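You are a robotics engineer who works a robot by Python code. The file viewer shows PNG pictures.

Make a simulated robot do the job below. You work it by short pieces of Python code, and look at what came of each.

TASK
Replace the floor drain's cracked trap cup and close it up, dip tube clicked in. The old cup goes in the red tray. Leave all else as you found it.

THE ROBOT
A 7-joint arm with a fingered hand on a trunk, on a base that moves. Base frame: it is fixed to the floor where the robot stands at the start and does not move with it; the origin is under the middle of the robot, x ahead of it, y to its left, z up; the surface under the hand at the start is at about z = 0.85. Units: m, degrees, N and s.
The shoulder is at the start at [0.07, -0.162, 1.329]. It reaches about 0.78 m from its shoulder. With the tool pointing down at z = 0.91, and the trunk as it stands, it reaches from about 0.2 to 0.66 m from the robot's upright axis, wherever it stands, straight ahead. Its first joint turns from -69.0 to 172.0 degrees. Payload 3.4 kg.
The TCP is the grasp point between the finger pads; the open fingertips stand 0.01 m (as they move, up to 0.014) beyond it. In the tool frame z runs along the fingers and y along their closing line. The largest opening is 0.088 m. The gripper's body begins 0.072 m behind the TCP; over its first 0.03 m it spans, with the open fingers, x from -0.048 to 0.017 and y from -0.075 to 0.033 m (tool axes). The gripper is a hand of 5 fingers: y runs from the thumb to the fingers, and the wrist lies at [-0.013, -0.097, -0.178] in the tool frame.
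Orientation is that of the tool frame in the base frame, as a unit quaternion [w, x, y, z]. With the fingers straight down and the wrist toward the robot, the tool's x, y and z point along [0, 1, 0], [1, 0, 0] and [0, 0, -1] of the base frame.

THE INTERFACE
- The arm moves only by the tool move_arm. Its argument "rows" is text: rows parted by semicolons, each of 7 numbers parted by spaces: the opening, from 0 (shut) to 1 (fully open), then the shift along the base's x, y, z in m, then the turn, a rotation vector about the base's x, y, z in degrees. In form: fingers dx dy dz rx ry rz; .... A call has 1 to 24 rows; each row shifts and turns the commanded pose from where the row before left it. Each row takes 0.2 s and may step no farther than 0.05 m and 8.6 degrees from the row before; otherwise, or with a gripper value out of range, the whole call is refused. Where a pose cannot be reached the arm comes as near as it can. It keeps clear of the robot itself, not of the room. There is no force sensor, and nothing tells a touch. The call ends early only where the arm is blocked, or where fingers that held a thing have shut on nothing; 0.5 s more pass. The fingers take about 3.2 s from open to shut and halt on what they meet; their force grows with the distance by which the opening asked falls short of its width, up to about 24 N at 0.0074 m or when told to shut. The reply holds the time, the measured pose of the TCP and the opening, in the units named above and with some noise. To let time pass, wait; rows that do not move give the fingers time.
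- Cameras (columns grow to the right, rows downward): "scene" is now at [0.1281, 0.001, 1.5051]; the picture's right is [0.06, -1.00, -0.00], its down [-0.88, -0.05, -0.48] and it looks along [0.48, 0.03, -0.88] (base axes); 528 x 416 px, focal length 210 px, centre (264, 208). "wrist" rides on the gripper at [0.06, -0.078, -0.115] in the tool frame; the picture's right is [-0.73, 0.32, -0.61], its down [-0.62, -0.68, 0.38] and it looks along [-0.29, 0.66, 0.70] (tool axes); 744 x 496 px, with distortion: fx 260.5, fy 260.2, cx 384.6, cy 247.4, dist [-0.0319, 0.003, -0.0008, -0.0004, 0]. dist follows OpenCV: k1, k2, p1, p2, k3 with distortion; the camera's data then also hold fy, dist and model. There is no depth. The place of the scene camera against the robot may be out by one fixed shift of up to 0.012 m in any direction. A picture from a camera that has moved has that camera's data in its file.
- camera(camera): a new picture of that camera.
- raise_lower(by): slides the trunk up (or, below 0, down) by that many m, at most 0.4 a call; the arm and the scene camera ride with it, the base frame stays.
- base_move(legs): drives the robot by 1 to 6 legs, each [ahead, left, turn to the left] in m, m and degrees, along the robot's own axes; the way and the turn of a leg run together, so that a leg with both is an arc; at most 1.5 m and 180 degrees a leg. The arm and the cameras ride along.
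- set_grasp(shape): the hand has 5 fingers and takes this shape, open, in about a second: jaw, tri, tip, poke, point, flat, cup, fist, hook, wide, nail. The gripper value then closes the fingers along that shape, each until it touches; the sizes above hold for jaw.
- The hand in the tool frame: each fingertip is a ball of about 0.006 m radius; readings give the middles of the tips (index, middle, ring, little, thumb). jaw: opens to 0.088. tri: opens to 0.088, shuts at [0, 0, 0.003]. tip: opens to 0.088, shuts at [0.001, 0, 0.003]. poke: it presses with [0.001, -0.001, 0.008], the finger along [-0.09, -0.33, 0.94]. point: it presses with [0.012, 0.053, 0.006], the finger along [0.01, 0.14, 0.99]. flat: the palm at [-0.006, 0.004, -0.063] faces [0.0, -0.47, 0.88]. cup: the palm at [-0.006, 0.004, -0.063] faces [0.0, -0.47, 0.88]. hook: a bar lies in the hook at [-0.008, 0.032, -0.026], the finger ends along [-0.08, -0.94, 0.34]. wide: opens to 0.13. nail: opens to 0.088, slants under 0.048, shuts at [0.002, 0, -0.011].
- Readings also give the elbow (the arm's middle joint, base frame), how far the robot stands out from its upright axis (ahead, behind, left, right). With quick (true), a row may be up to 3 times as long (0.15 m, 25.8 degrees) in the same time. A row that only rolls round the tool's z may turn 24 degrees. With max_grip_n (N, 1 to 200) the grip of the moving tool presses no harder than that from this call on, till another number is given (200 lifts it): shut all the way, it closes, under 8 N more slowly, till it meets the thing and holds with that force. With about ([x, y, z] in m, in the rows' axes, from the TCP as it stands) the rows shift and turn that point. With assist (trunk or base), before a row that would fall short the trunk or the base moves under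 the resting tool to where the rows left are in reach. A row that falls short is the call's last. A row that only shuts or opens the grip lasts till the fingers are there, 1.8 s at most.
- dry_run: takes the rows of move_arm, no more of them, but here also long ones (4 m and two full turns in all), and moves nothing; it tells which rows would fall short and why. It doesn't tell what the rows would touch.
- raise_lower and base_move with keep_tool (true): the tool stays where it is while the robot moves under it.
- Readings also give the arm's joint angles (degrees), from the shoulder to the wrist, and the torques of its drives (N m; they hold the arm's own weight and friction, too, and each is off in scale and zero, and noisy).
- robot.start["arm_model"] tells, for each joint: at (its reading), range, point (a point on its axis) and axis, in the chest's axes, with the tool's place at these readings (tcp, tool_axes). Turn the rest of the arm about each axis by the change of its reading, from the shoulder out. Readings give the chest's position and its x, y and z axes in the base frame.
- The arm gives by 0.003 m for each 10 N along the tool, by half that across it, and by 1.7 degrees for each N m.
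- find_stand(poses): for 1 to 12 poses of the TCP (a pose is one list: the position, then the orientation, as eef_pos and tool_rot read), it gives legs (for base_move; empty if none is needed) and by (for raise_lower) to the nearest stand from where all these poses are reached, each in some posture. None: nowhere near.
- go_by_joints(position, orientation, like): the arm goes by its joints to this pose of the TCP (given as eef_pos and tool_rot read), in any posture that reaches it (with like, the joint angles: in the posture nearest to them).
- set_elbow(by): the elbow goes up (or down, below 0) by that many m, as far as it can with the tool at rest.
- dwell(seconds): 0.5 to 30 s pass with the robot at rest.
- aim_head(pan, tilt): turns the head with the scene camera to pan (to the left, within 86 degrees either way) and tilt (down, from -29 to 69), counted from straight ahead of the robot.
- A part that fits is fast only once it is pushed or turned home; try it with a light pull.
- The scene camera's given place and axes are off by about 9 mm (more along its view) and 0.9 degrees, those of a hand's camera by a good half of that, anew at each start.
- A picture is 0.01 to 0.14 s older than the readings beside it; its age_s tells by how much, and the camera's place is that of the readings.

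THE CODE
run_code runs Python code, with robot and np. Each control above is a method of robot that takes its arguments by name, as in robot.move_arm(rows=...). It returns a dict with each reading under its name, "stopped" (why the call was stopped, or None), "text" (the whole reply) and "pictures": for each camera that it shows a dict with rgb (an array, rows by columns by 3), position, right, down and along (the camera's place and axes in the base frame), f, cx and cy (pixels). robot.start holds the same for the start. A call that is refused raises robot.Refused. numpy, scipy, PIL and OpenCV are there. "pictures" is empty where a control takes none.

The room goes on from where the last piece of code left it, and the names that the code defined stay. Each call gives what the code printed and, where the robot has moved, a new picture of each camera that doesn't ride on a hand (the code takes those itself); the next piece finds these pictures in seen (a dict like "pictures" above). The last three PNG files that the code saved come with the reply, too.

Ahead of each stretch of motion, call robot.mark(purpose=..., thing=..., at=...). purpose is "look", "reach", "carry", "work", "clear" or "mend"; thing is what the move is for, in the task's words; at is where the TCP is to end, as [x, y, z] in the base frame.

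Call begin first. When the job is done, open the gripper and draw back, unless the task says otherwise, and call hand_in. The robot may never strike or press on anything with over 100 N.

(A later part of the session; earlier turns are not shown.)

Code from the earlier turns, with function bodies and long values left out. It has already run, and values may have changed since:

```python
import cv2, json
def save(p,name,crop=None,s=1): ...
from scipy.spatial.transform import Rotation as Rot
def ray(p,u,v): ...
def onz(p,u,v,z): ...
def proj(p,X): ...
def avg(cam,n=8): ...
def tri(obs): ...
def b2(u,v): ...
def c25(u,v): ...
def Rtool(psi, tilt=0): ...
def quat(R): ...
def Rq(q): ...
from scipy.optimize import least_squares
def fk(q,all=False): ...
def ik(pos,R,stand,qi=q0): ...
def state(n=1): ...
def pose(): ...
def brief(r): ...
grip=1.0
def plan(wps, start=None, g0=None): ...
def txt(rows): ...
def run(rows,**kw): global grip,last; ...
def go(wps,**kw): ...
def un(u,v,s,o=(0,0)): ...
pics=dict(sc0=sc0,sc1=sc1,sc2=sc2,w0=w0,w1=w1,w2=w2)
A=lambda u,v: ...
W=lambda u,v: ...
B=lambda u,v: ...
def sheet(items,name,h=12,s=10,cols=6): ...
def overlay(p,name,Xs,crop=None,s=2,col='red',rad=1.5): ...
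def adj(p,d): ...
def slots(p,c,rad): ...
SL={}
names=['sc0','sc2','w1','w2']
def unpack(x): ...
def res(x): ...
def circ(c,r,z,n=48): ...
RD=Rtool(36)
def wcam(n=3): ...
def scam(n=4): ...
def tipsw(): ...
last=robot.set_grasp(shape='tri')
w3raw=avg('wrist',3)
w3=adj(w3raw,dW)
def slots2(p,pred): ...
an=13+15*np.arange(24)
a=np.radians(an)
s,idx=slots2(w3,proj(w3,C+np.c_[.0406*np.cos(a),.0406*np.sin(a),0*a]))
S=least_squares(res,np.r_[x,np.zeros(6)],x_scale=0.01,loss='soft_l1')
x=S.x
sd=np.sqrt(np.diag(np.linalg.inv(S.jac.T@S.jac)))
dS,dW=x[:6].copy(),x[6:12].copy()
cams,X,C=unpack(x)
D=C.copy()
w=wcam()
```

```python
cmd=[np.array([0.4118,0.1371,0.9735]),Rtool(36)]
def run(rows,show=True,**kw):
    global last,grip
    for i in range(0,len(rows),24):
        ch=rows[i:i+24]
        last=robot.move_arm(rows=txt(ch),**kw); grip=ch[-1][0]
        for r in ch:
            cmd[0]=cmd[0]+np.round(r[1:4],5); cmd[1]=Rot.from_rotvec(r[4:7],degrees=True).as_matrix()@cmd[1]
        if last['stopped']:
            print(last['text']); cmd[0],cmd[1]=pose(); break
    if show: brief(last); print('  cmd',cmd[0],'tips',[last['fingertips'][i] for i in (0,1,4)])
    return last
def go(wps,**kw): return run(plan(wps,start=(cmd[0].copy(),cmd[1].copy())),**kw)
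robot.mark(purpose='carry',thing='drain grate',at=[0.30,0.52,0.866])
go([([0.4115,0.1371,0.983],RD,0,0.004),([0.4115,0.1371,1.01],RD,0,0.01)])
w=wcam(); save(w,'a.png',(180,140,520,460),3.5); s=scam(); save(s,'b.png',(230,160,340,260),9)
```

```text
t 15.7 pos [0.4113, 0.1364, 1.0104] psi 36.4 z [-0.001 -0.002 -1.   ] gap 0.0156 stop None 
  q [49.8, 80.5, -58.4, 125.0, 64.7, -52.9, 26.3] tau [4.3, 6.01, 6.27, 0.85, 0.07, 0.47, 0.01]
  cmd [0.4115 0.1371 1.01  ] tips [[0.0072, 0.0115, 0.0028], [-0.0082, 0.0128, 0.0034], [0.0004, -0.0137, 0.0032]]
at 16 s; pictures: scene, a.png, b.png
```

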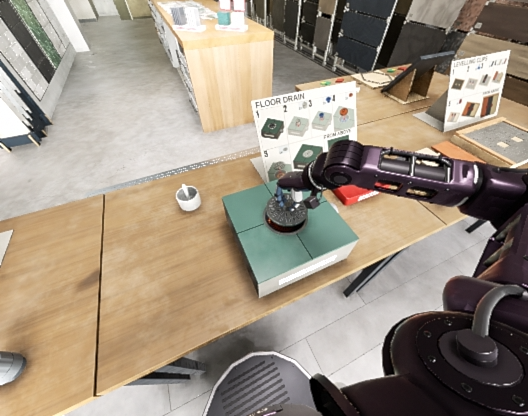

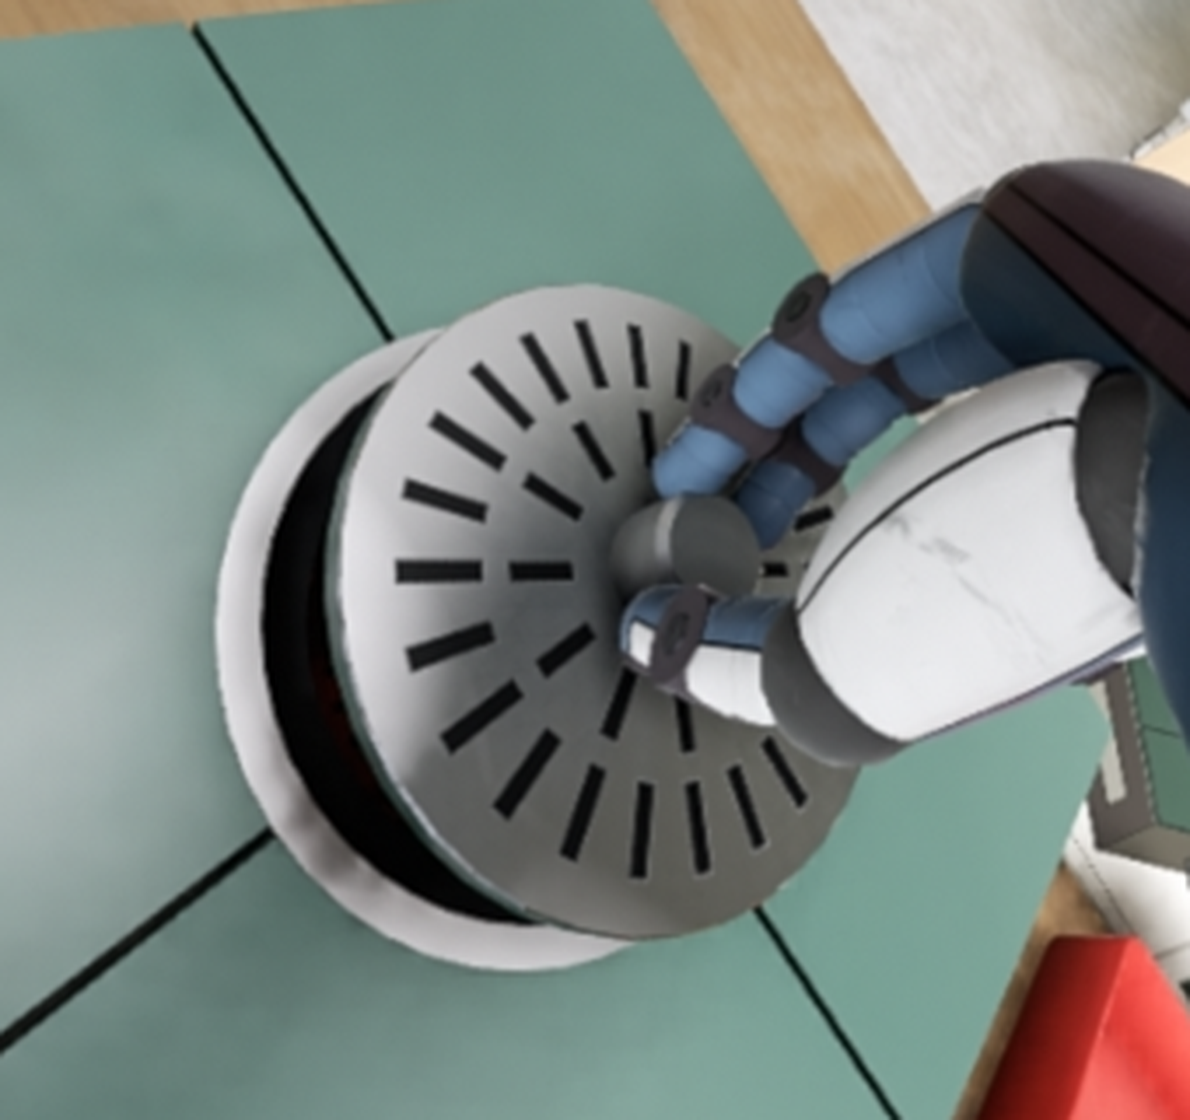

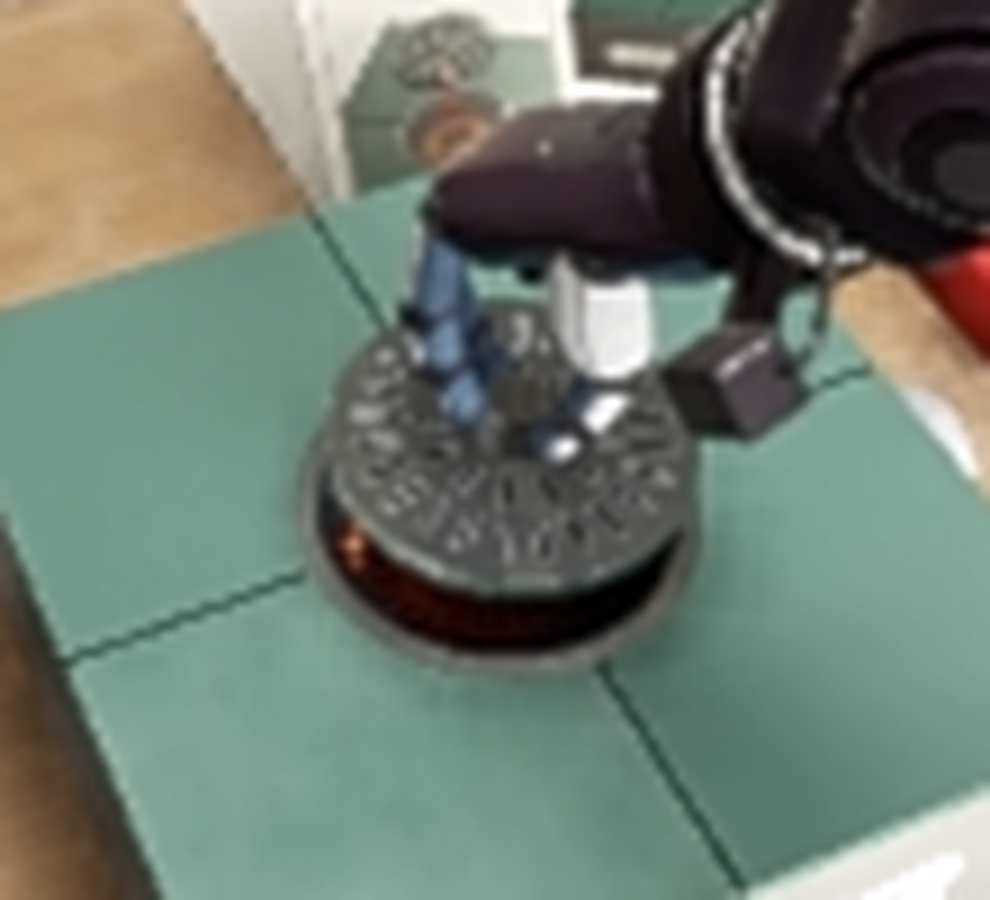

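```python
def grate_pose(w,C0,a0):
    g=cv2.cvtColor(w['rgb'].astype(np.uint8),cv2.COLOR_RGB2GRAY).astype(np.float32)
    bg=cv2.morphologyEx(g,cv2.MORPH_CLOSE,np.ones((11,11),np.uint8)); d=1-g/np.maximum(bg,1)
    n,lab,st,ce=cv2.connectedComponentsWithStats((d>0.4).astype(np.uint8)); s=[];an=[]
    for i in range(1,n):
        if 20<st[i,4]<220:
            Xp=onz(w,*ce[i],C0[2])-C0
            if abs(np.hypot(*Xp[:2])-0.0405)<0.004: s.append(ce[i]); an.append(np.arctan2(Xp[1],Xp[0]))
    s=np.array(s);an=np.array(an); ph=np.angle(np.exp(24j*an).sum())/24; k=np.round((an-ph)/np.radians(15))*np.radians(15)+ph
    P=np.c_[.0405*np.cos(k),.0405*np.sin(k),0*k]
    sol=least_squares(lambda y:(proj(w,y[:3]+Rot.from_rotvec(y[3:]).apply(P))-s).ravel(),np.r_[C0,0,0,0],loss='cauchy',f_scale=0.3,x_scale=0.01)
    return sol.x[:3],np.degrees(sol.x[3:]),np.degrees(ph),len(s),np.median(abs(sol.fun))
print(grate_pose(w,pose()[0]-[0,0,0.012],0))
RL=Rtool(55)
go([([0.39,0.22,1.015],Rtool(40),0,0.03),([0.32,0.45,0.99],Rtool(52),0,0.04),([0.30,0.52,0.94],RL,0,0.03),([0.30,0.52,0.885],RL,0,0.02)])
w=wcam(); save(w,'a.png',None,1.8); s=scam(); save(s,'b.png',(250,180,325,250),14); sD1=s
print(grate_pose(w,pose()[0]-[0,0,0.012],0))
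```

```text
(array([0.4098, 0.1364, 1.    ]), array([0.9078, 0.5804, 0.1963]), np.float64(-3.9308102747746316), 18, np.float64(0.1350722640746369))
t 19.5 pos [0.2981, 0.5193, 0.8839] psi 55.4 z [ 0.004 -0.001 -1.   ] gap 0.0156 stop None 
  q [67.0, 10.4, -101.2, 102.2, 30.2, -62.2, 66.2] tau [7.4, -1.84, 5.93, 2.26, -0.37, 0.27, 0.05]
  cmd [0.3   0.52  0.885] tips [[0.0072, 0.0115, 0.0028], [-0.0082, 0.0128, 0.0034], [0.0004, -0.0137, 0.0032]]
(array([0.2979, 0.5185, 0.8736]), array([0.7526, 0.503 , 0.1251]), np.float64(0.04766803429495318), 19, np.float64(0.15003015202512415))
at 20 s; pictures: scene, a.png, b.png
```

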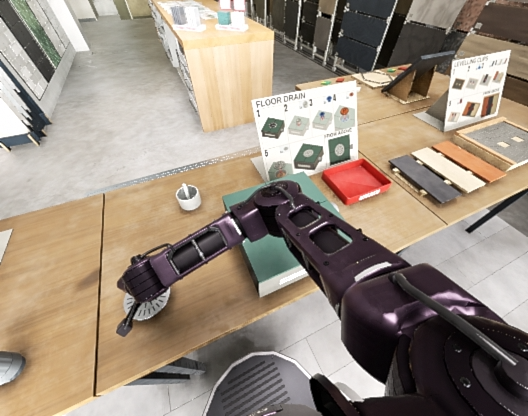

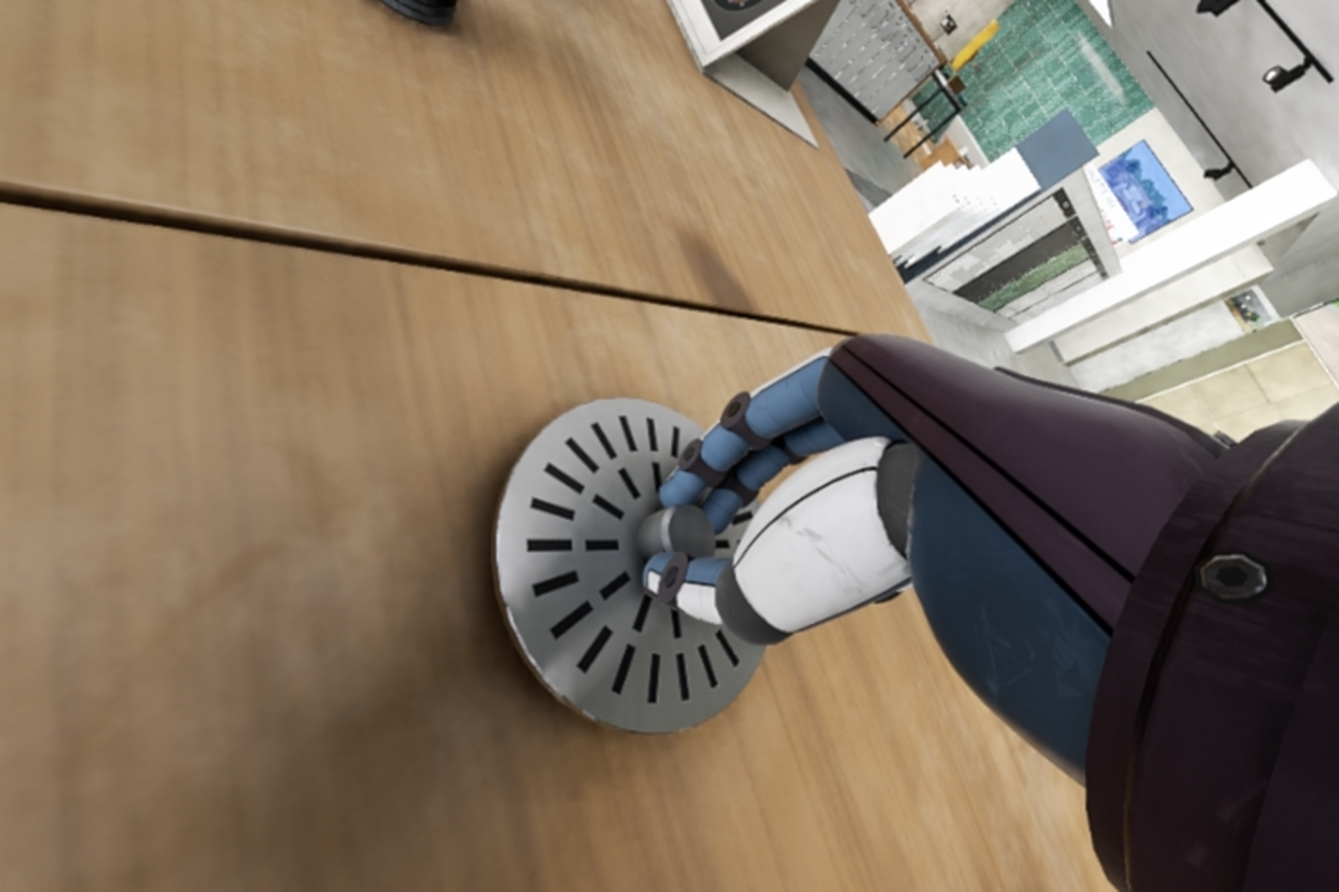

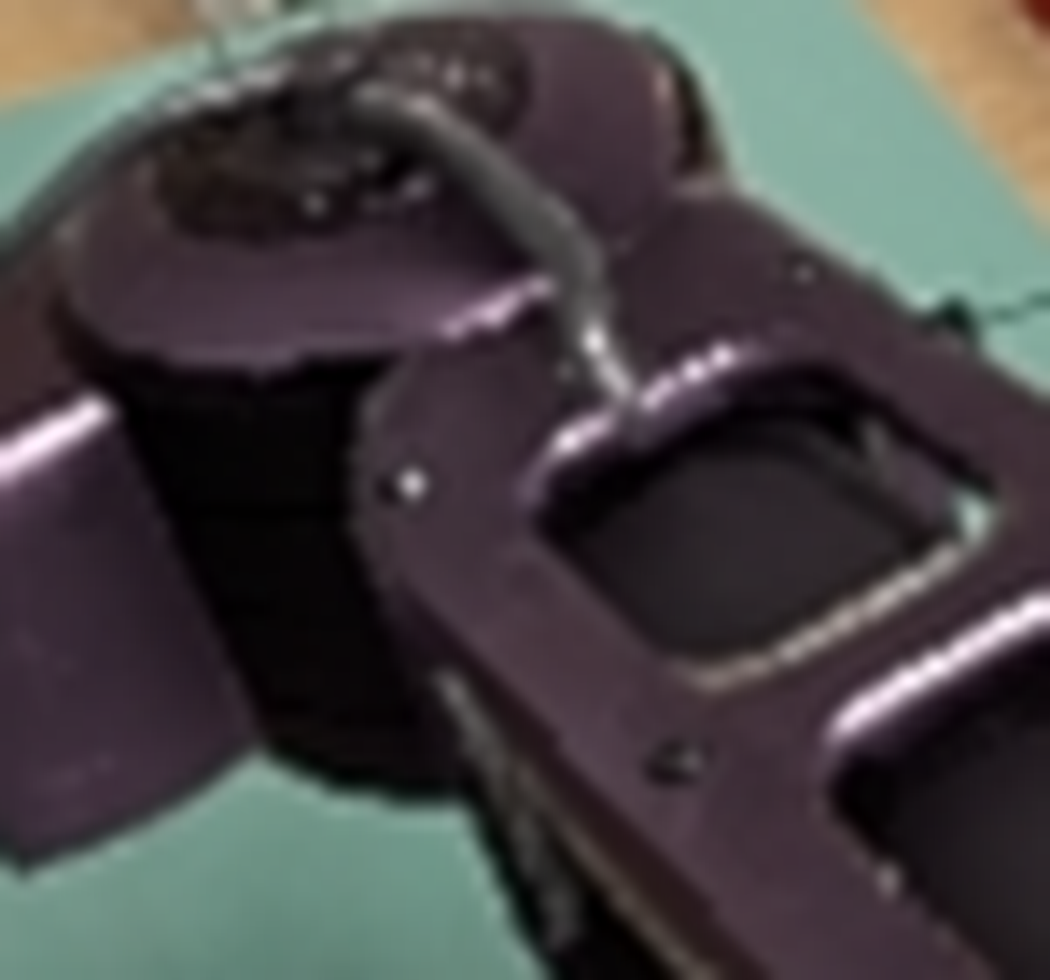

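```python
def plane(p,a,b):
    o,d1=ray(p,*a); _,d2=ray(p,*b); n=np.cross(d1,d2); return o,n/np.linalg.norm(n)
for c,a,b in [('w1',(0,73),(559,132)),('w2',(250,2),(590,78))]:
    o,n=plane(cams[c],W(*a),W(*b))
    for uv in [(0,197),(400,256),(850,332)]:
        o2,d=ray(w,*W(*uv)); print(c,o2+d*((o-o2)@n)/(d@n))
print(last['elbow'])
go([([0.30,0.52,0.872],RL,0,0.007),([0.30,0.52,0.867],RL,0,0.0025)])
w=wcam(); print(grate_pose(w,pose()[0]-[0,0,0.011],0)); save(w,'a.png',(240,200,460,430),4.5)
```

```text
w1 [0.1352 0.6044 0.8517]
w1 [0.2166 0.6289 0.8473]
w1 [0.544 0.709 0.845]
w2 [0.131  0.6116 0.8425]
w2 [0.217  0.634  0.8417]
w2 [0.5411 0.7071 0.8463]
[0.3165, 0.1849, 1.1103]
t 20.6 pos [0.3, 0.5203, 0.869] psi 55.3 z [ 0.004  0.001 -1.   ] gap 0.0157 stop None 
  q [65.1, 10.1, -101.8, 99.9, 28.4, -60.4, 65.8] tau [5.8, -1.17, 3.68, 1.32, 0.02, 0.24, -0.1]
  cmd [0.3   0.52  0.867] tips [[0.0072, 0.0115, 0.0028], [-0.0082, 0.0128, 0.0034], [0.0004, -0.0137, 0.0032]]
(array([0.299 , 0.5204, 0.8583]), array([-0.1297, -0.2043, -0.0818]), np.float64(0.3406231773758149), 17, np.float64(0.11349609716046416))
at 21 s; pictures: scene, a.png
```

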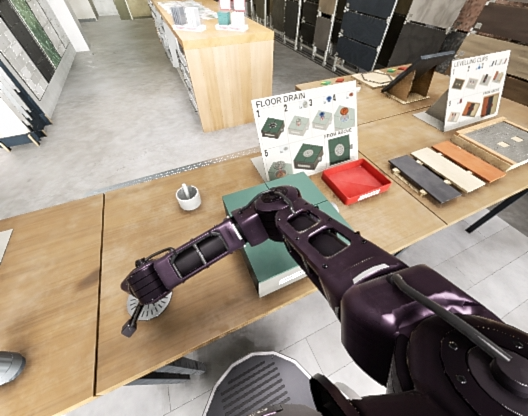

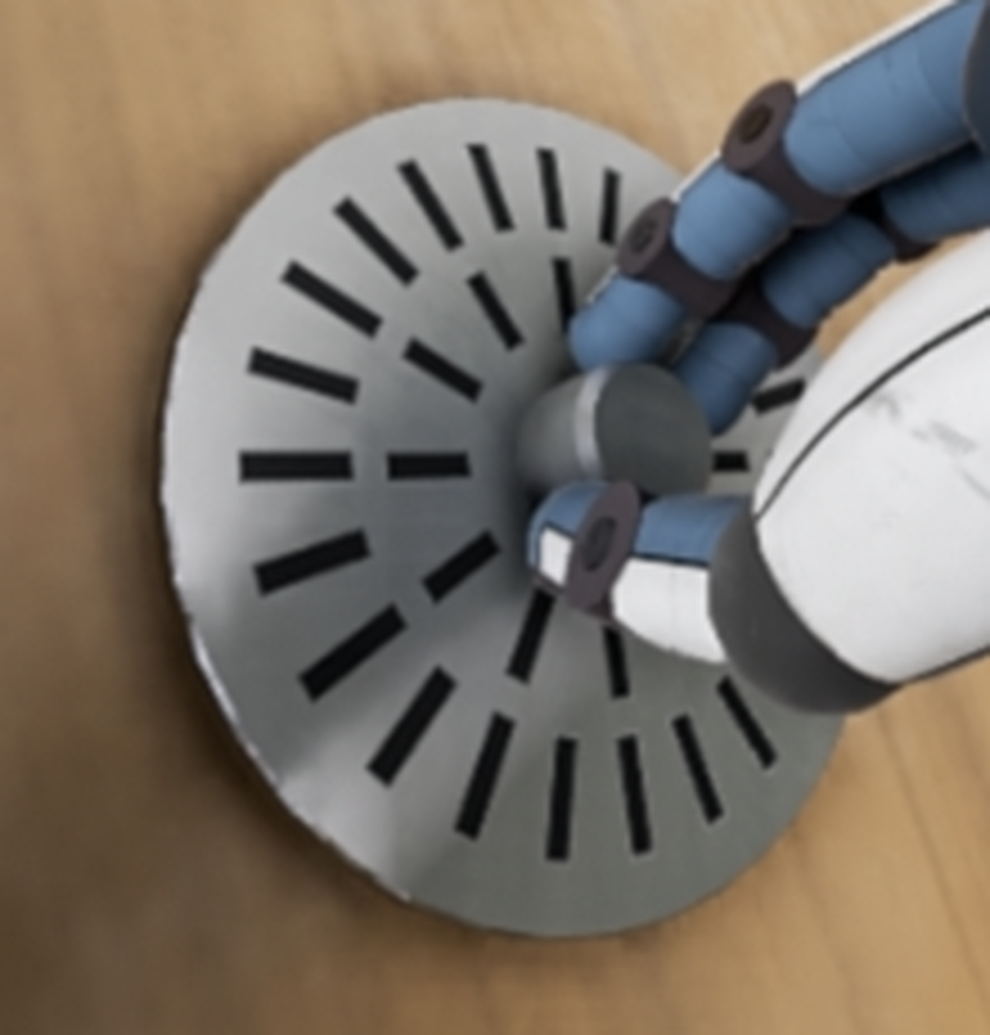

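```python
GRATE_SET=np.array([0.299,0.5204,0.8583])
robot.mark(purpose='clear',thing='drain grate',at=[0.30,0.52,0.92])
go([(cmd[0],RL,0.42,0.01),([0.30,0.52,0.92],RL,0.5,0.026)],show=False)
robot.mark(purpose='reach',thing='hair strainer',at=[0.41,0.137,1.03])
go([([0.32,0.45,1.0],Rtool(52),0.6,0.04),([0.38,0.24,1.04],Rtool(40),0.7,0.048),([0.41,0.137,1.03],RD,0.7,0.036)])
wS1=wcam(); save(wS1,'a.png',(240,210,440,410),5.5); s=scam(); save(s,'b.png',(250,180,325,250),14); sS1=s
```

```text
t 25.6 pos [0.408, 0.137, 1.0307] psi 36.2 z [ 0.     0.004 -1.   ] gap 0.0601 stop None 
  q [85.3, 82.6, -92.9, 126.2, 68.2, -50.4, 28.7] tau [4.01, -0.1, 5.18, 0.24, -0.07, 0.3, 0.04]
  cmd [0.41  0.137 1.03 ] tips [[0.0069, 0.0371, 0.0035], [-0.0062, 0.0364, 0.003], [-0.0004, -0.0387, 0.0024]]
at 26 s; pictures: scene, a.png, b.png
```

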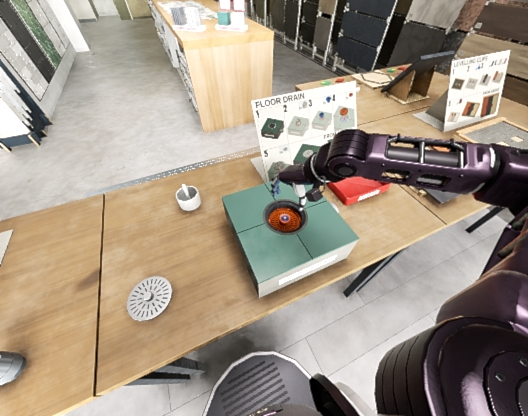

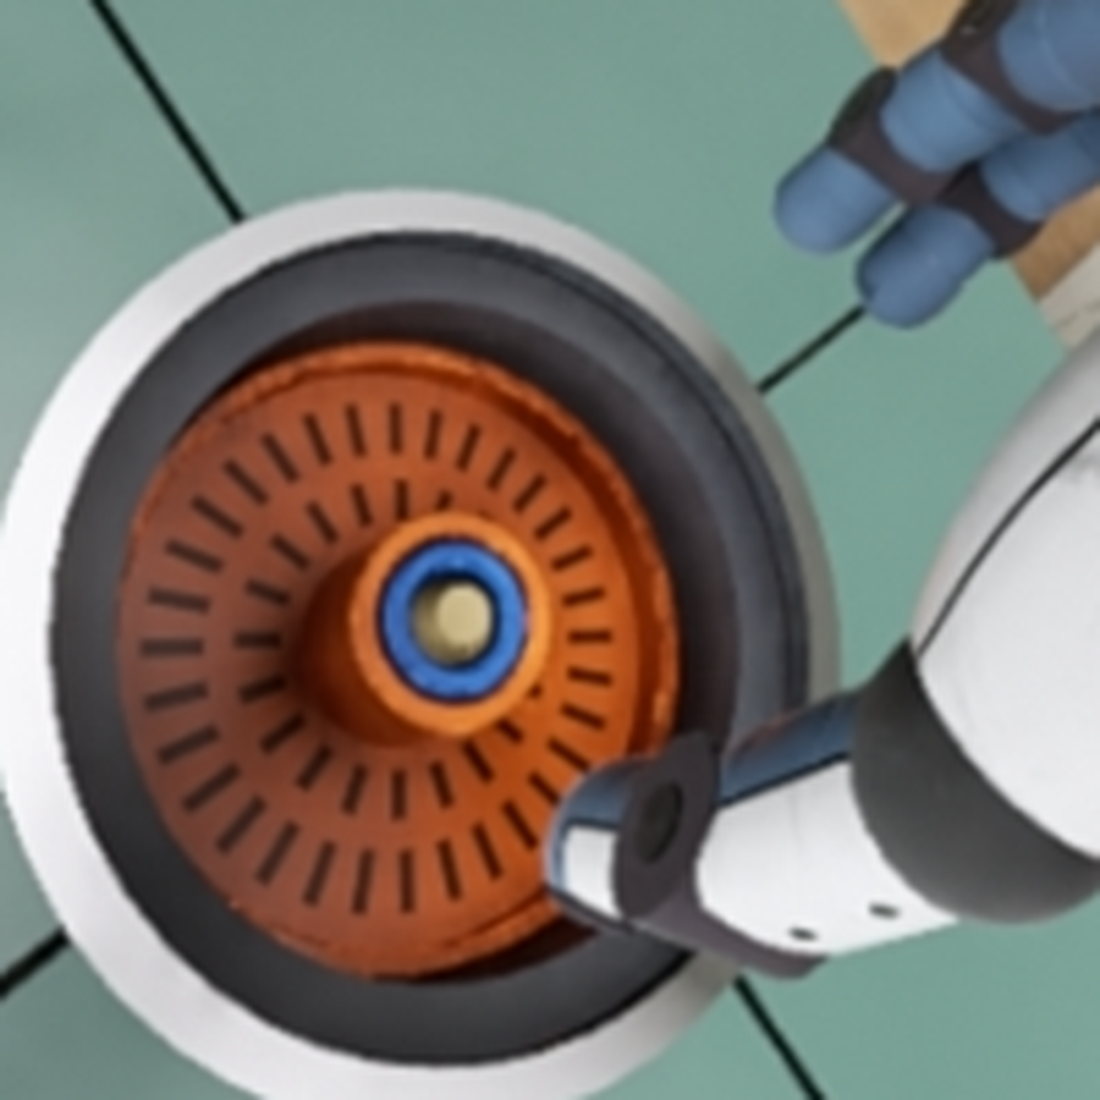

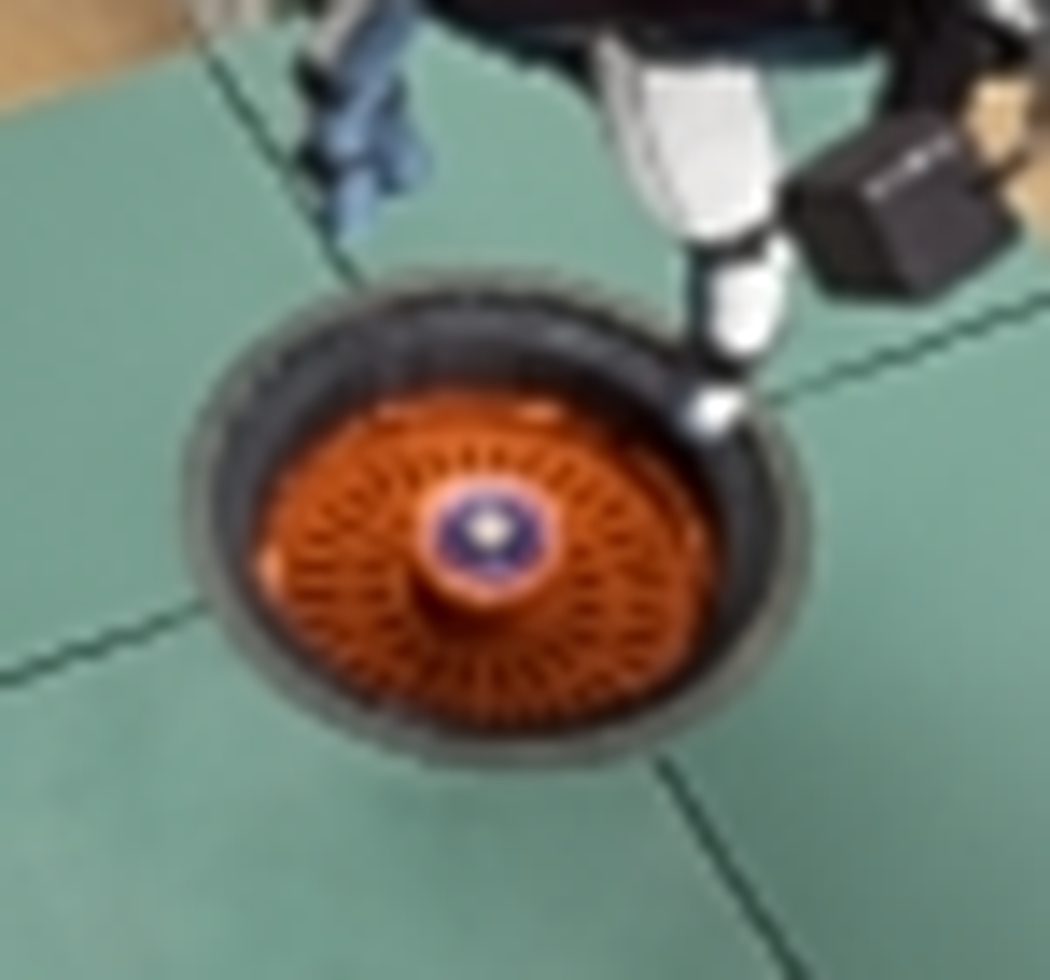

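```python
def fitc(p,uvs,z=None,axis=None,r=None):
    def at(z):
        P=np.array([onz(p,*uv,z)[:2] for uv in uvs])
        s=least_squares(lambda a:np.linalg.norm(P-a[:2],axis=1)-a[2],[*P.mean(0),0.02],x_scale=0.01); return s.x,np.std(s.fun)
    if z is None:
        from scipy.optimize import minimize_scalar
        f=(lambda z:np.linalg.norm(at(z)[0][:2]-axis[:2])) if axis is not None else (lambda z:abs(at(z)[0][2]-r))
        z=minimize_scalar(f,bounds=(0.83,p['position'][2]-0.05),method='bounded',options=dict(xatol=1e-5)).x
    a,e=at(z); return np.array([a[0],a[1],z,a[2],e])
U=lambda L:[un(u,v,5.5,(240,210)) for u,v in L]
rim=fitc(wS1,U([(420,231),(50,640),(440,1065),(808,640),(150,355),(160,935),(650,990),(700,380)]),z=0.9624); print('rim',rim)
for n,L in dict(ledge_in=[(430,301),(117,640),(430,982),(742,640),(200,407),(232,902),(660,430)],
 orange_top=[(450,513),(350,620),(455,735),(553,625),(378,545),(525,545),(525,700),(380,700)],
 blue_out=[(452,535),(378,618),(455,703),(529,620)],blue_in=[(453,576),(412,620),(455,665),(496,620)],
 stem=[(462,585),(433,616),(464,648),(491,617)],
 orange_base=[(287,660),(300,605),(335,567),(310,718),(380,748)],
 str_rim=[(380,342),(678,650),(580,432),(470,355),(260,365),(400,975),(560,905)],
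 str_slots=[(395,430),(172,648),(405,882),(591,636),(247,482),(211,787),(553,524),(520,825)]).items():
    print(n,fitc(wS1,U(L),axis=rim))
print(last['elbow'])
```

```text
rim [0.4092 0.1395 0.9624 0.055  0.0006]
ledge_in [0.4092 0.1394 0.957  0.0461 0.0005]
orange_top [0.4092 0.1393 0.9529 0.0155 0.0002]
blue_out [0.4092 0.1397 0.9531 0.0116 0.0001]
blue_in [0.4092 0.1394 0.9525 0.0063 0.0001]
stem [0.4092 0.1394 0.9549 0.0044 0.    ]
orange_base [0.4092 0.1397 0.9266 0.0145 0.0001]
str_rim [0.4092 0.1401 0.9398 0.0455 0.0005]
str_slots [0.4092 0.1395 0.934  0.0332 0.0001]
[0.1765, -0.1335, 1.2319]
at 26 s; pictures: none, as the robot has not moved
```

```python
from scipy.ndimage import map_coordinates, gaussian_filter
def edgefit(p,c,r,z,dr=0.004,sign=1,ch=None,n=90,thr=6):
    g=np.asarray(p['rgb'],float); g=g.mean(2) if ch is None else g@np.array(ch,float)
    c=np.array(c[:2],float)
    for it in range(3):
        P=[]
        for a in np.linspace(0,2*np.pi,n,endpoint=False):
            rr=np.linspace(r-dr,r+dr,61); Xs=np.c_[c[0]+rr*np.cos(a),c[1]+rr*np.sin(a),0*rr+z]; uv=proj(p,Xs)
            v=map_coordinates(g,[uv[:,1],uv[:,0]],order=1); d=sign*np.gradient(gaussian_filter(v,2))/np.linalg.norm(uv[1]-uv[0]); i=np.argmax(d)
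            if d[i]>thr and 1<i<59: P.append(Xs[i,:2])
        P=np.array(P)
        s=least_squares(lambda a:np.linalg.norm(P-a[:2],axis=1)-a[2],[*c,r],loss='soft_l1',f_scale=0.0002,x_scale=0.01)
        s=least_squares(lambda a:np.linalg.norm(P-a[:2],axis=1)-a[2],s.x,loss='cauchy',f_scale=0.0002,x_scale=0.01); c,r=s.x[:2],s.x[2]; dr=max(dr*0.6,0.001)
    return np.array([c[0],c[1],z,r,np.median(abs(s.fun)),(abs(s.fun)<0.0005).sum()])
def scaled(p,f,r):
    o=np.array(p['position']); return o+(f[:3]-o)*r/f[3]
f=edgefit(wS1,rim,0.055,0.9624,thr=20); print(f)
robot.mark(purpose='reach',thing='hair strainer',at=[0.4095,0.139,0.945])
go([([0.4098,0.1385,0.975],RD,0.52,0.014)])
w=wcam(); f=edgefit(w,rim,0.055,0.9624,thr=20); print(f)
fb=edgefit(w,rim,0.0116,0.953,dr=0.003,ch=[1,0,-1]); print(fb)
overlay(w,'a.png',np.r_[circ(f,f[3],f[2]),circ(fb,fb[3],fb[2]),circ(f,0.015,0.953)],(240,210,440,420),5)
```

```text
[ 0.4099  0.1395  0.9624  0.0555  0.0001 77.    ]
t 26.8 pos [0.4088, 0.1376, 0.9746] psi 36.2 z [ 0.     0.004 -1.   ] gap 0.0444 stop None 
  q [77.4, 80.5, -96.4, 123.6, 57.5, -42.5, 33.6] tau [3.91, 1.79, 5.23, 0.74, 0.01, 0.32, 0.01]
  cmd [0.4098 0.1385 0.975 ] tips [[0.0064, 0.0278, 0.0032], [-0.0076, 0.0279, 0.0028], [-0.0004, -0.029, 0.0033]]
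[ 0.4085  0.138   0.9624  0.0553  0.0001 62.    ]
[ 0.4077  0.138   0.953   0.0113  0.0001 86.    ]
at 27 s; pictures: scene, a.png
```

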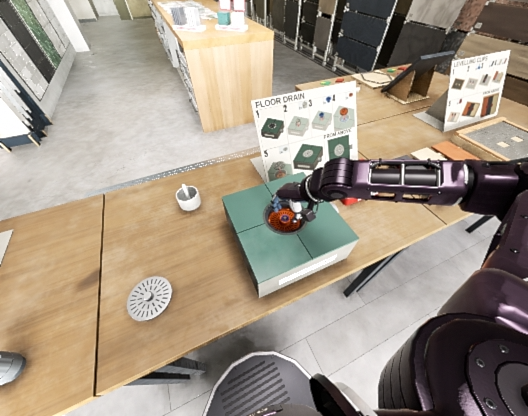

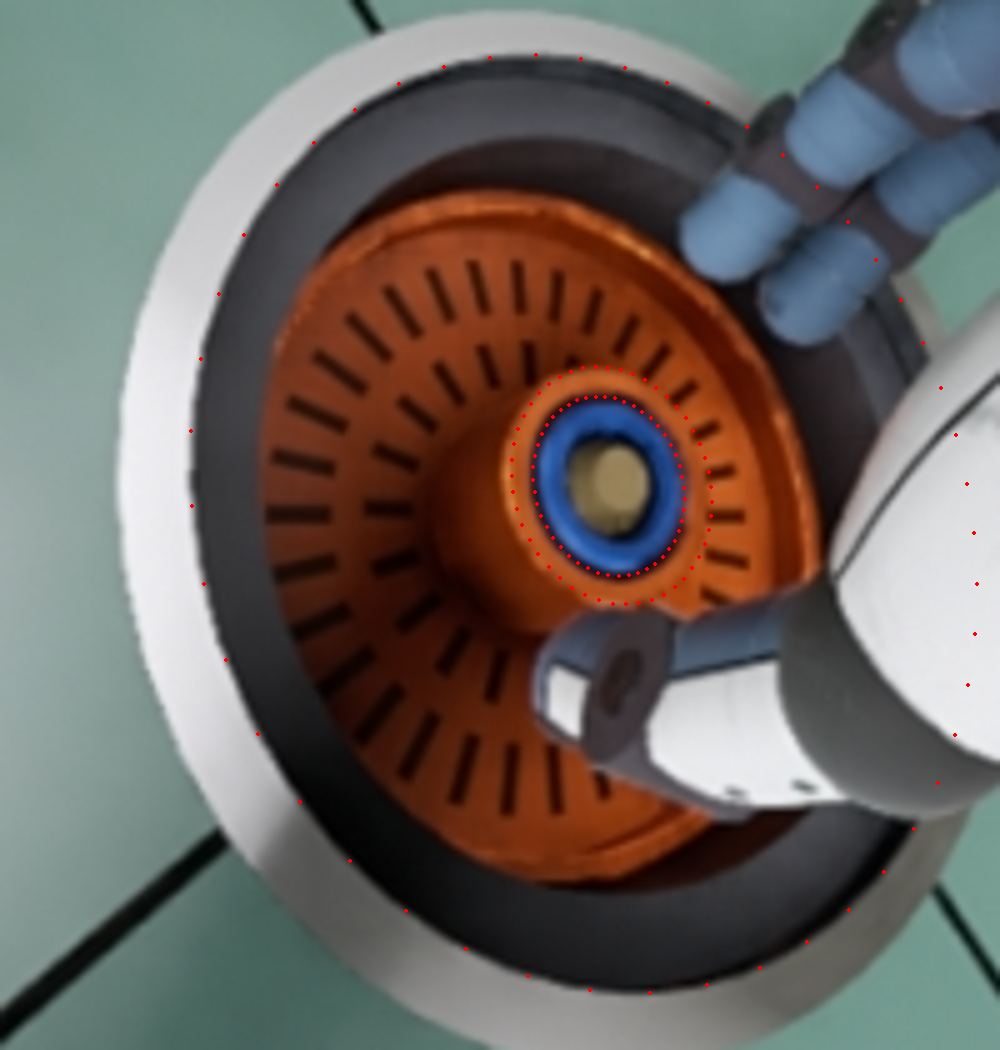

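```python
go([([0.4100,0.1386,0.952],RD,0.5,0.008),([0.4100,0.1386,0.946],RD,0.47,0.006),([0.4100,0.1386,0.946],RD,0,0.006)],max_grip_n=12)
w=wcam(); save(w,'a.png',(220,180,460,420),4.5); G_str=pose()
print(edgefit(w,rim,0.055,0.9624,thr=20), edgefit(w,rim,0.0116,0.952,dr=0.003,ch=[1,0,-1]))
```

```text
t 29.6 pos [0.41, 0.1382, 0.9447] psi 36.2 z [ 0.     0.004 -1.   ] gap 0.0249 stop None 
  q [80.1, 78.5, -105.2, 121.2, 51.4, -37.5, 38.2] tau [3.54, 1.26, 4.89, 0.54, 0.07, 0.27, -0.04]
  cmd [0.41   0.1386 0.946 ] tips [[0.0071, 0.017, 0.0032], [-0.0067, 0.0193, 0.0028], [-0.0001, -0.0194, 0.0025]]
[ 0.4105  0.1376  0.9624  0.0555  0.0001 66.    ] [ 0.41    0.1371  0.952   0.0117  0.0002 67.    ]
at 30 s; pictures: scene, a.png
```

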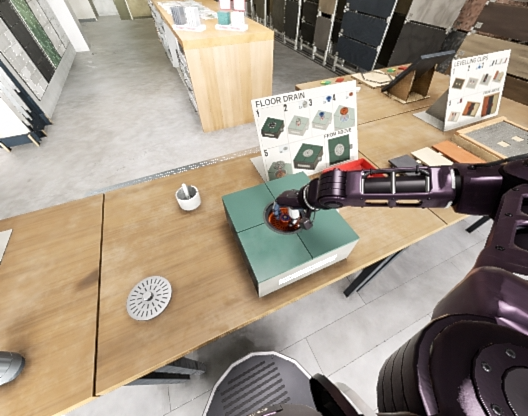

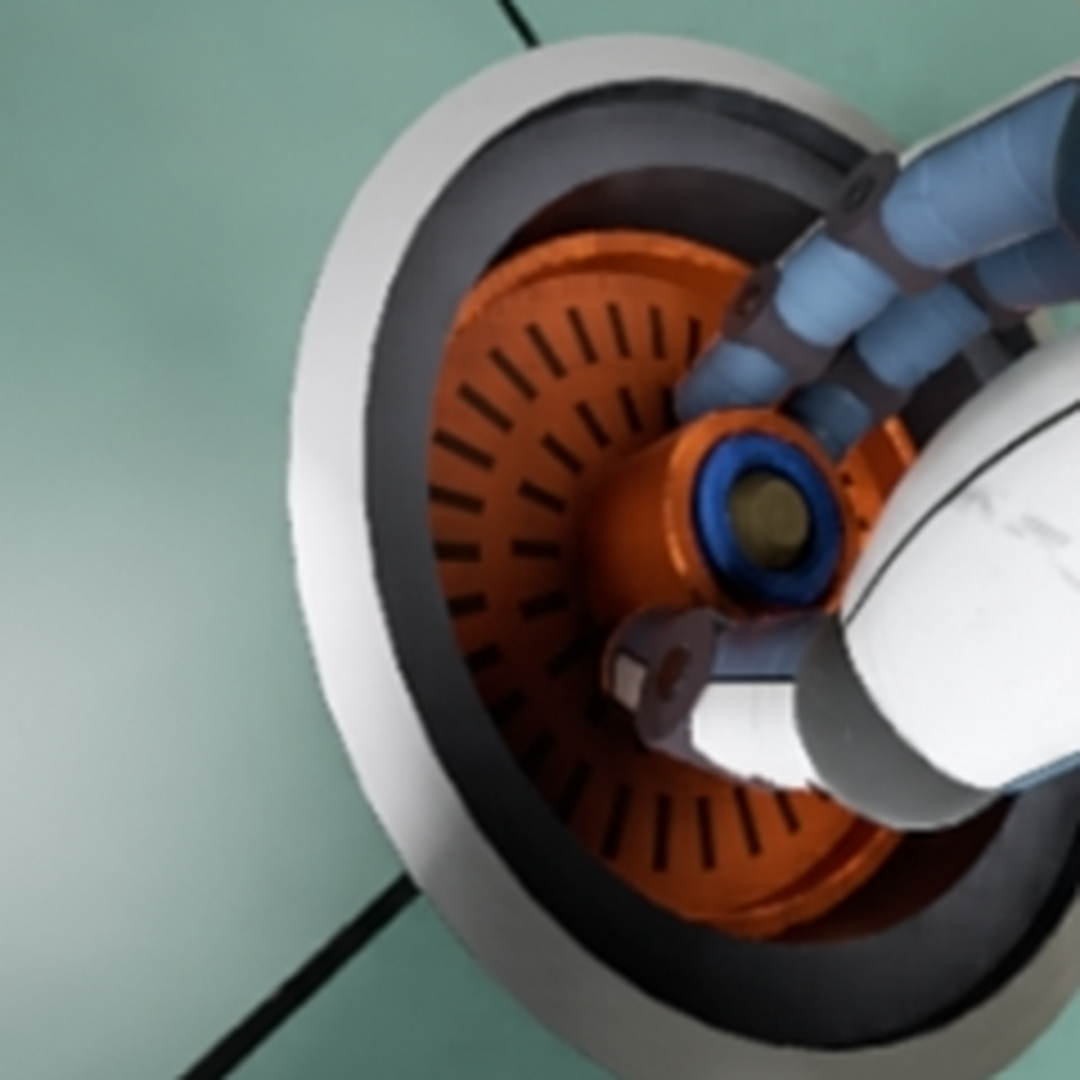

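```python
wS_in=w
robot.mark(purpose='carry',thing='hair strainer',at=[0.43,0.54,0.868])
go([([0.4100,0.1384,0.975],RD,0,0.005),([0.4100,0.1384,1.01],RD,0,0.012)])
w=wcam(); wS_held=w; save(w,'a.png',(220,180,460,420),4.5); s=scam(); save(s,'b.png',(250,175,325,245),14)
```

```text
t 31.8 pos [0.4108, 0.1375, 1.0105] psi 36.2 z [ 0.     0.004 -1.   ] gap 0.0249 stop None 
  q [87.6, 81.9, -99.2, 125.5, 64.9, -47.2, 30.5] tau [3.88, 0.27, 5.32, -0.13, 0.09, 0.39, -0.11]
  cmd [0.41   0.1384 1.01  ] tips [[0.0071, 0.017, 0.0032], [-0.0073, 0.0193, 0.0039], [-0.0005, -0.0185, 0.0026]]
at 32 s; pictures: scene, a.png, b.png
```

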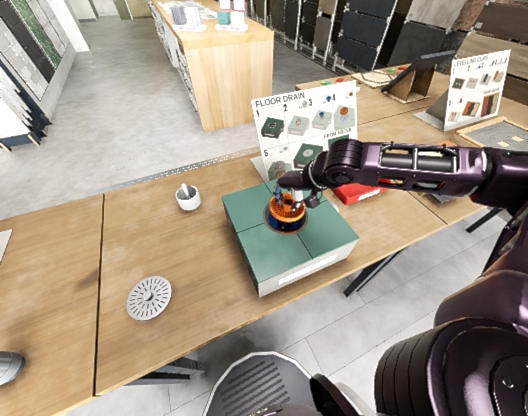

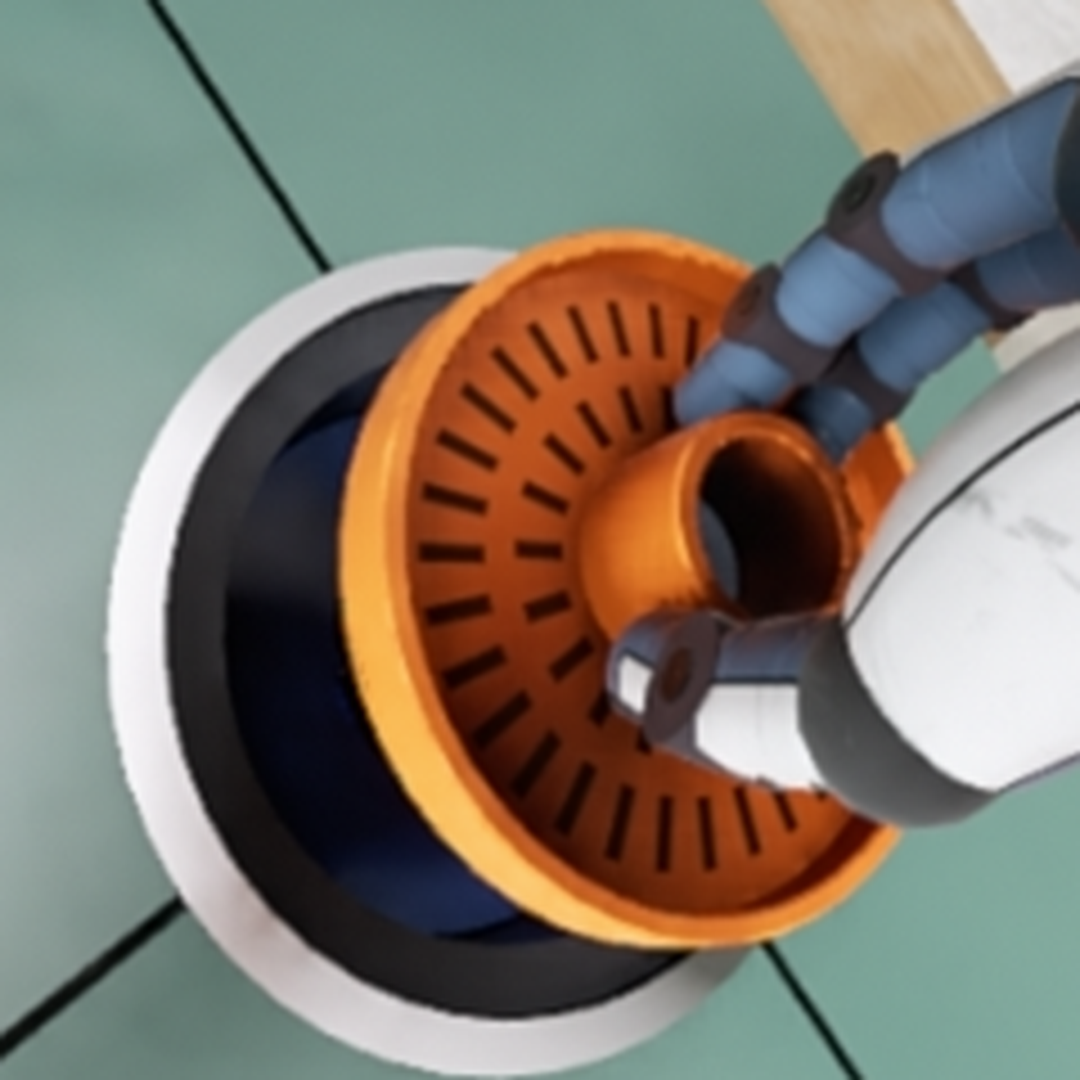

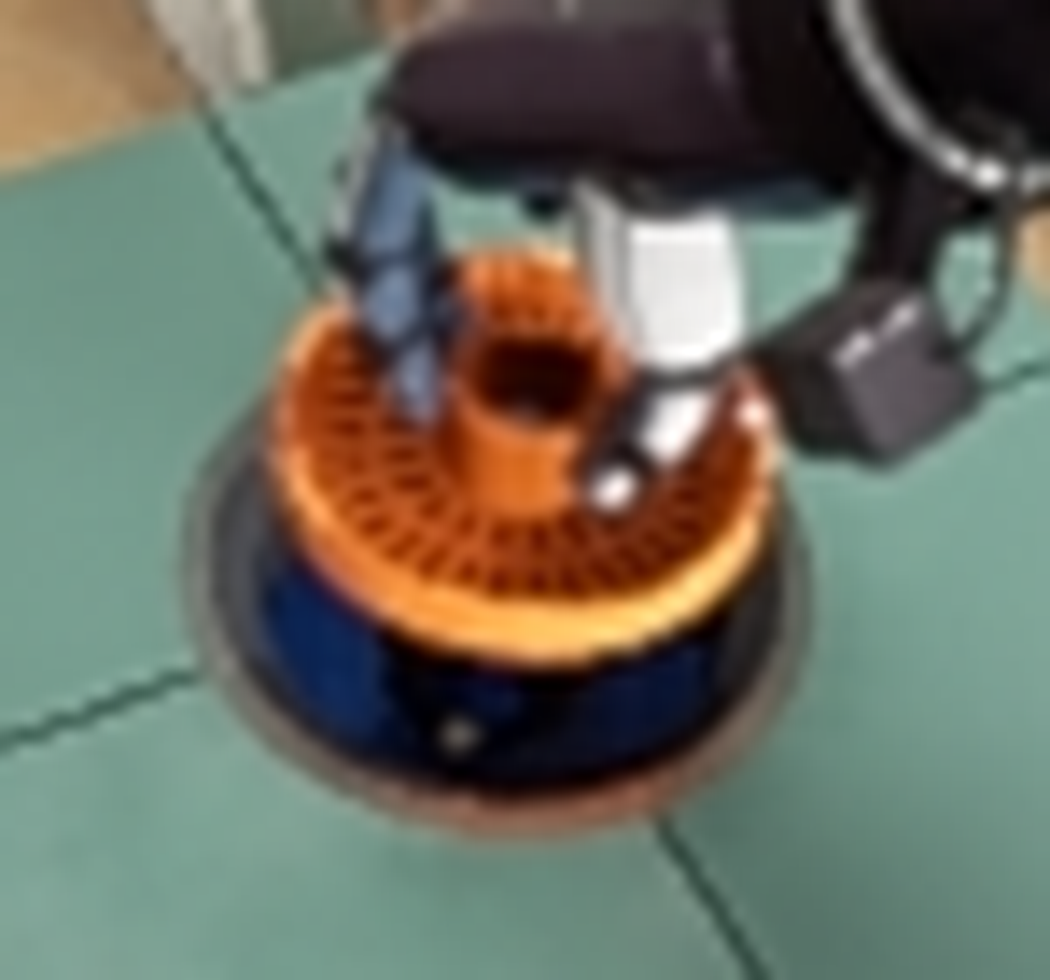

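```python
U=lambda L:[un(u,v,4.5,(220,180)) for u,v in L]
p=pose()[0]
top=fitc(w,U([(620,230),(720,255),(895,425),(700,947),(800,915),(880,840),(385,560),(405,700),(480,830),(410,400)]),axis=p); print('rim',top,top[:3]-p)
for uv in U([(338,560),(349,680),(393,780),(470,868),(354,450)]):
    s=least_squares(lambda z:np.linalg.norm(onz(w,*uv,z[0])[:2]-top[:2])-top[3],[top[2]]); print(s.x-p[2])
sl=fitc(w,U([(618,328),(452,551),(664,836),(503,725),(487,406),(707,834),(570,800)]),axis=p); print(sl,sl[:3]-p)
ho=fitc(w,U([(750,434),(698,500),(715,570),(845,540),(815,470),(785,615)]),axis=p); print(ho,ho[:3]-p)
go([([0.41,0.22,1.015],Rtool(40),0,0.03),([0.425,0.45,1.0],Rtool(52),0,0.04),([0.43,0.54,0.94],RL,0,0.03),([0.43,0.54,0.885],RL,0,0.02)])
w=wcam(); save(w,'a.png',None,1.5)
```

```text
rim [0.4108 0.1369 1.0048 0.0454 0.0009] [-0.     -0.0006 -0.0057]
[-0.0166]
[-0.0184]
[-0.0186]
[-0.0184]
[-0.0168]
[0.4108 0.1364 0.9988 0.0342 0.0003] [-0.     -0.0011 -0.0117]
[0.4108 0.1367 1.0179 0.0115 0.0002] [-0.     -0.0008  0.0074]
t 36.1 pos [0.4283, 0.5386, 0.8861] psi 55.3 z [ 0.006  0.    -1.   ] gap 0.0239 stop None 
  q [72.6, 6.3, -100.3, 71.6, 52.0, -42.4, 41.3] tau [8.82, -1.02, 4.95, 0.67, 0.01, 0.37, -0.06]
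  cmd [0.43  0.54  0.885] tips [[0.0078, 0.0172, 0.0022], [-0.0085, 0.0187, 0.0029], [-0.0002, -0.0196, 0.0024]]
at 36 s; pictures: scene, a.png
```

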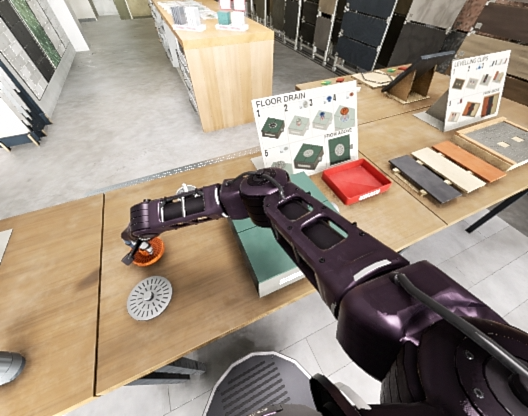

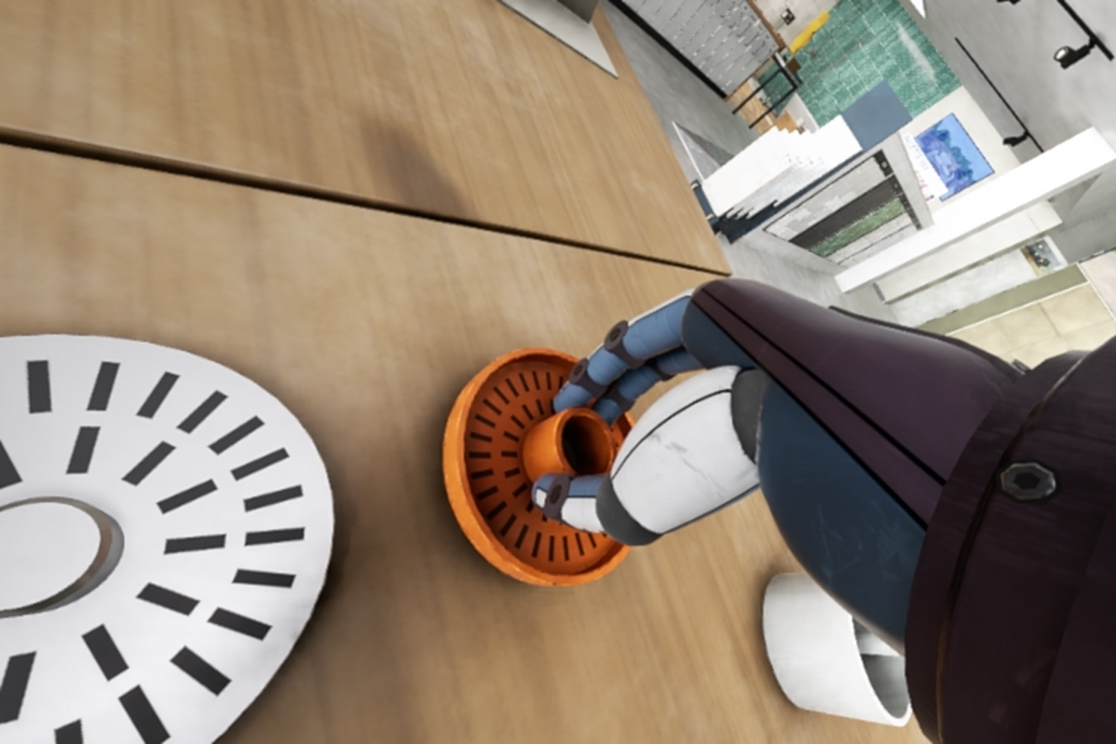

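```python
wCupA=w
go([([0.43,0.54,0.873],RL,0,0.006),([0.43,0.54,0.868],RL,0,0.0025)])
w=wcam(); save(w,'a.png',(220,180,460,420),4.5)
```

```text
t 37.5 pos [0.43, 0.5396, 0.8681] psi 55.3 z [ 0.006  0.    -1.   ] gap 0.0239 stop None 
  q [70.6, 5.3, -100.6, 68.6, 51.3, -40.5, 40.3] tau [8.33, -1.21, 4.65, 0.94, -0.08, 0.32, 0.04]
  cmd [0.43  0.54  0.868] tips [[0.0078, 0.0172, 0.0022], [-0.0085, 0.0187, 0.0029], [-0.0002, -0.0196, 0.0024]]
at 38 s; pictures: scene, a.png
```

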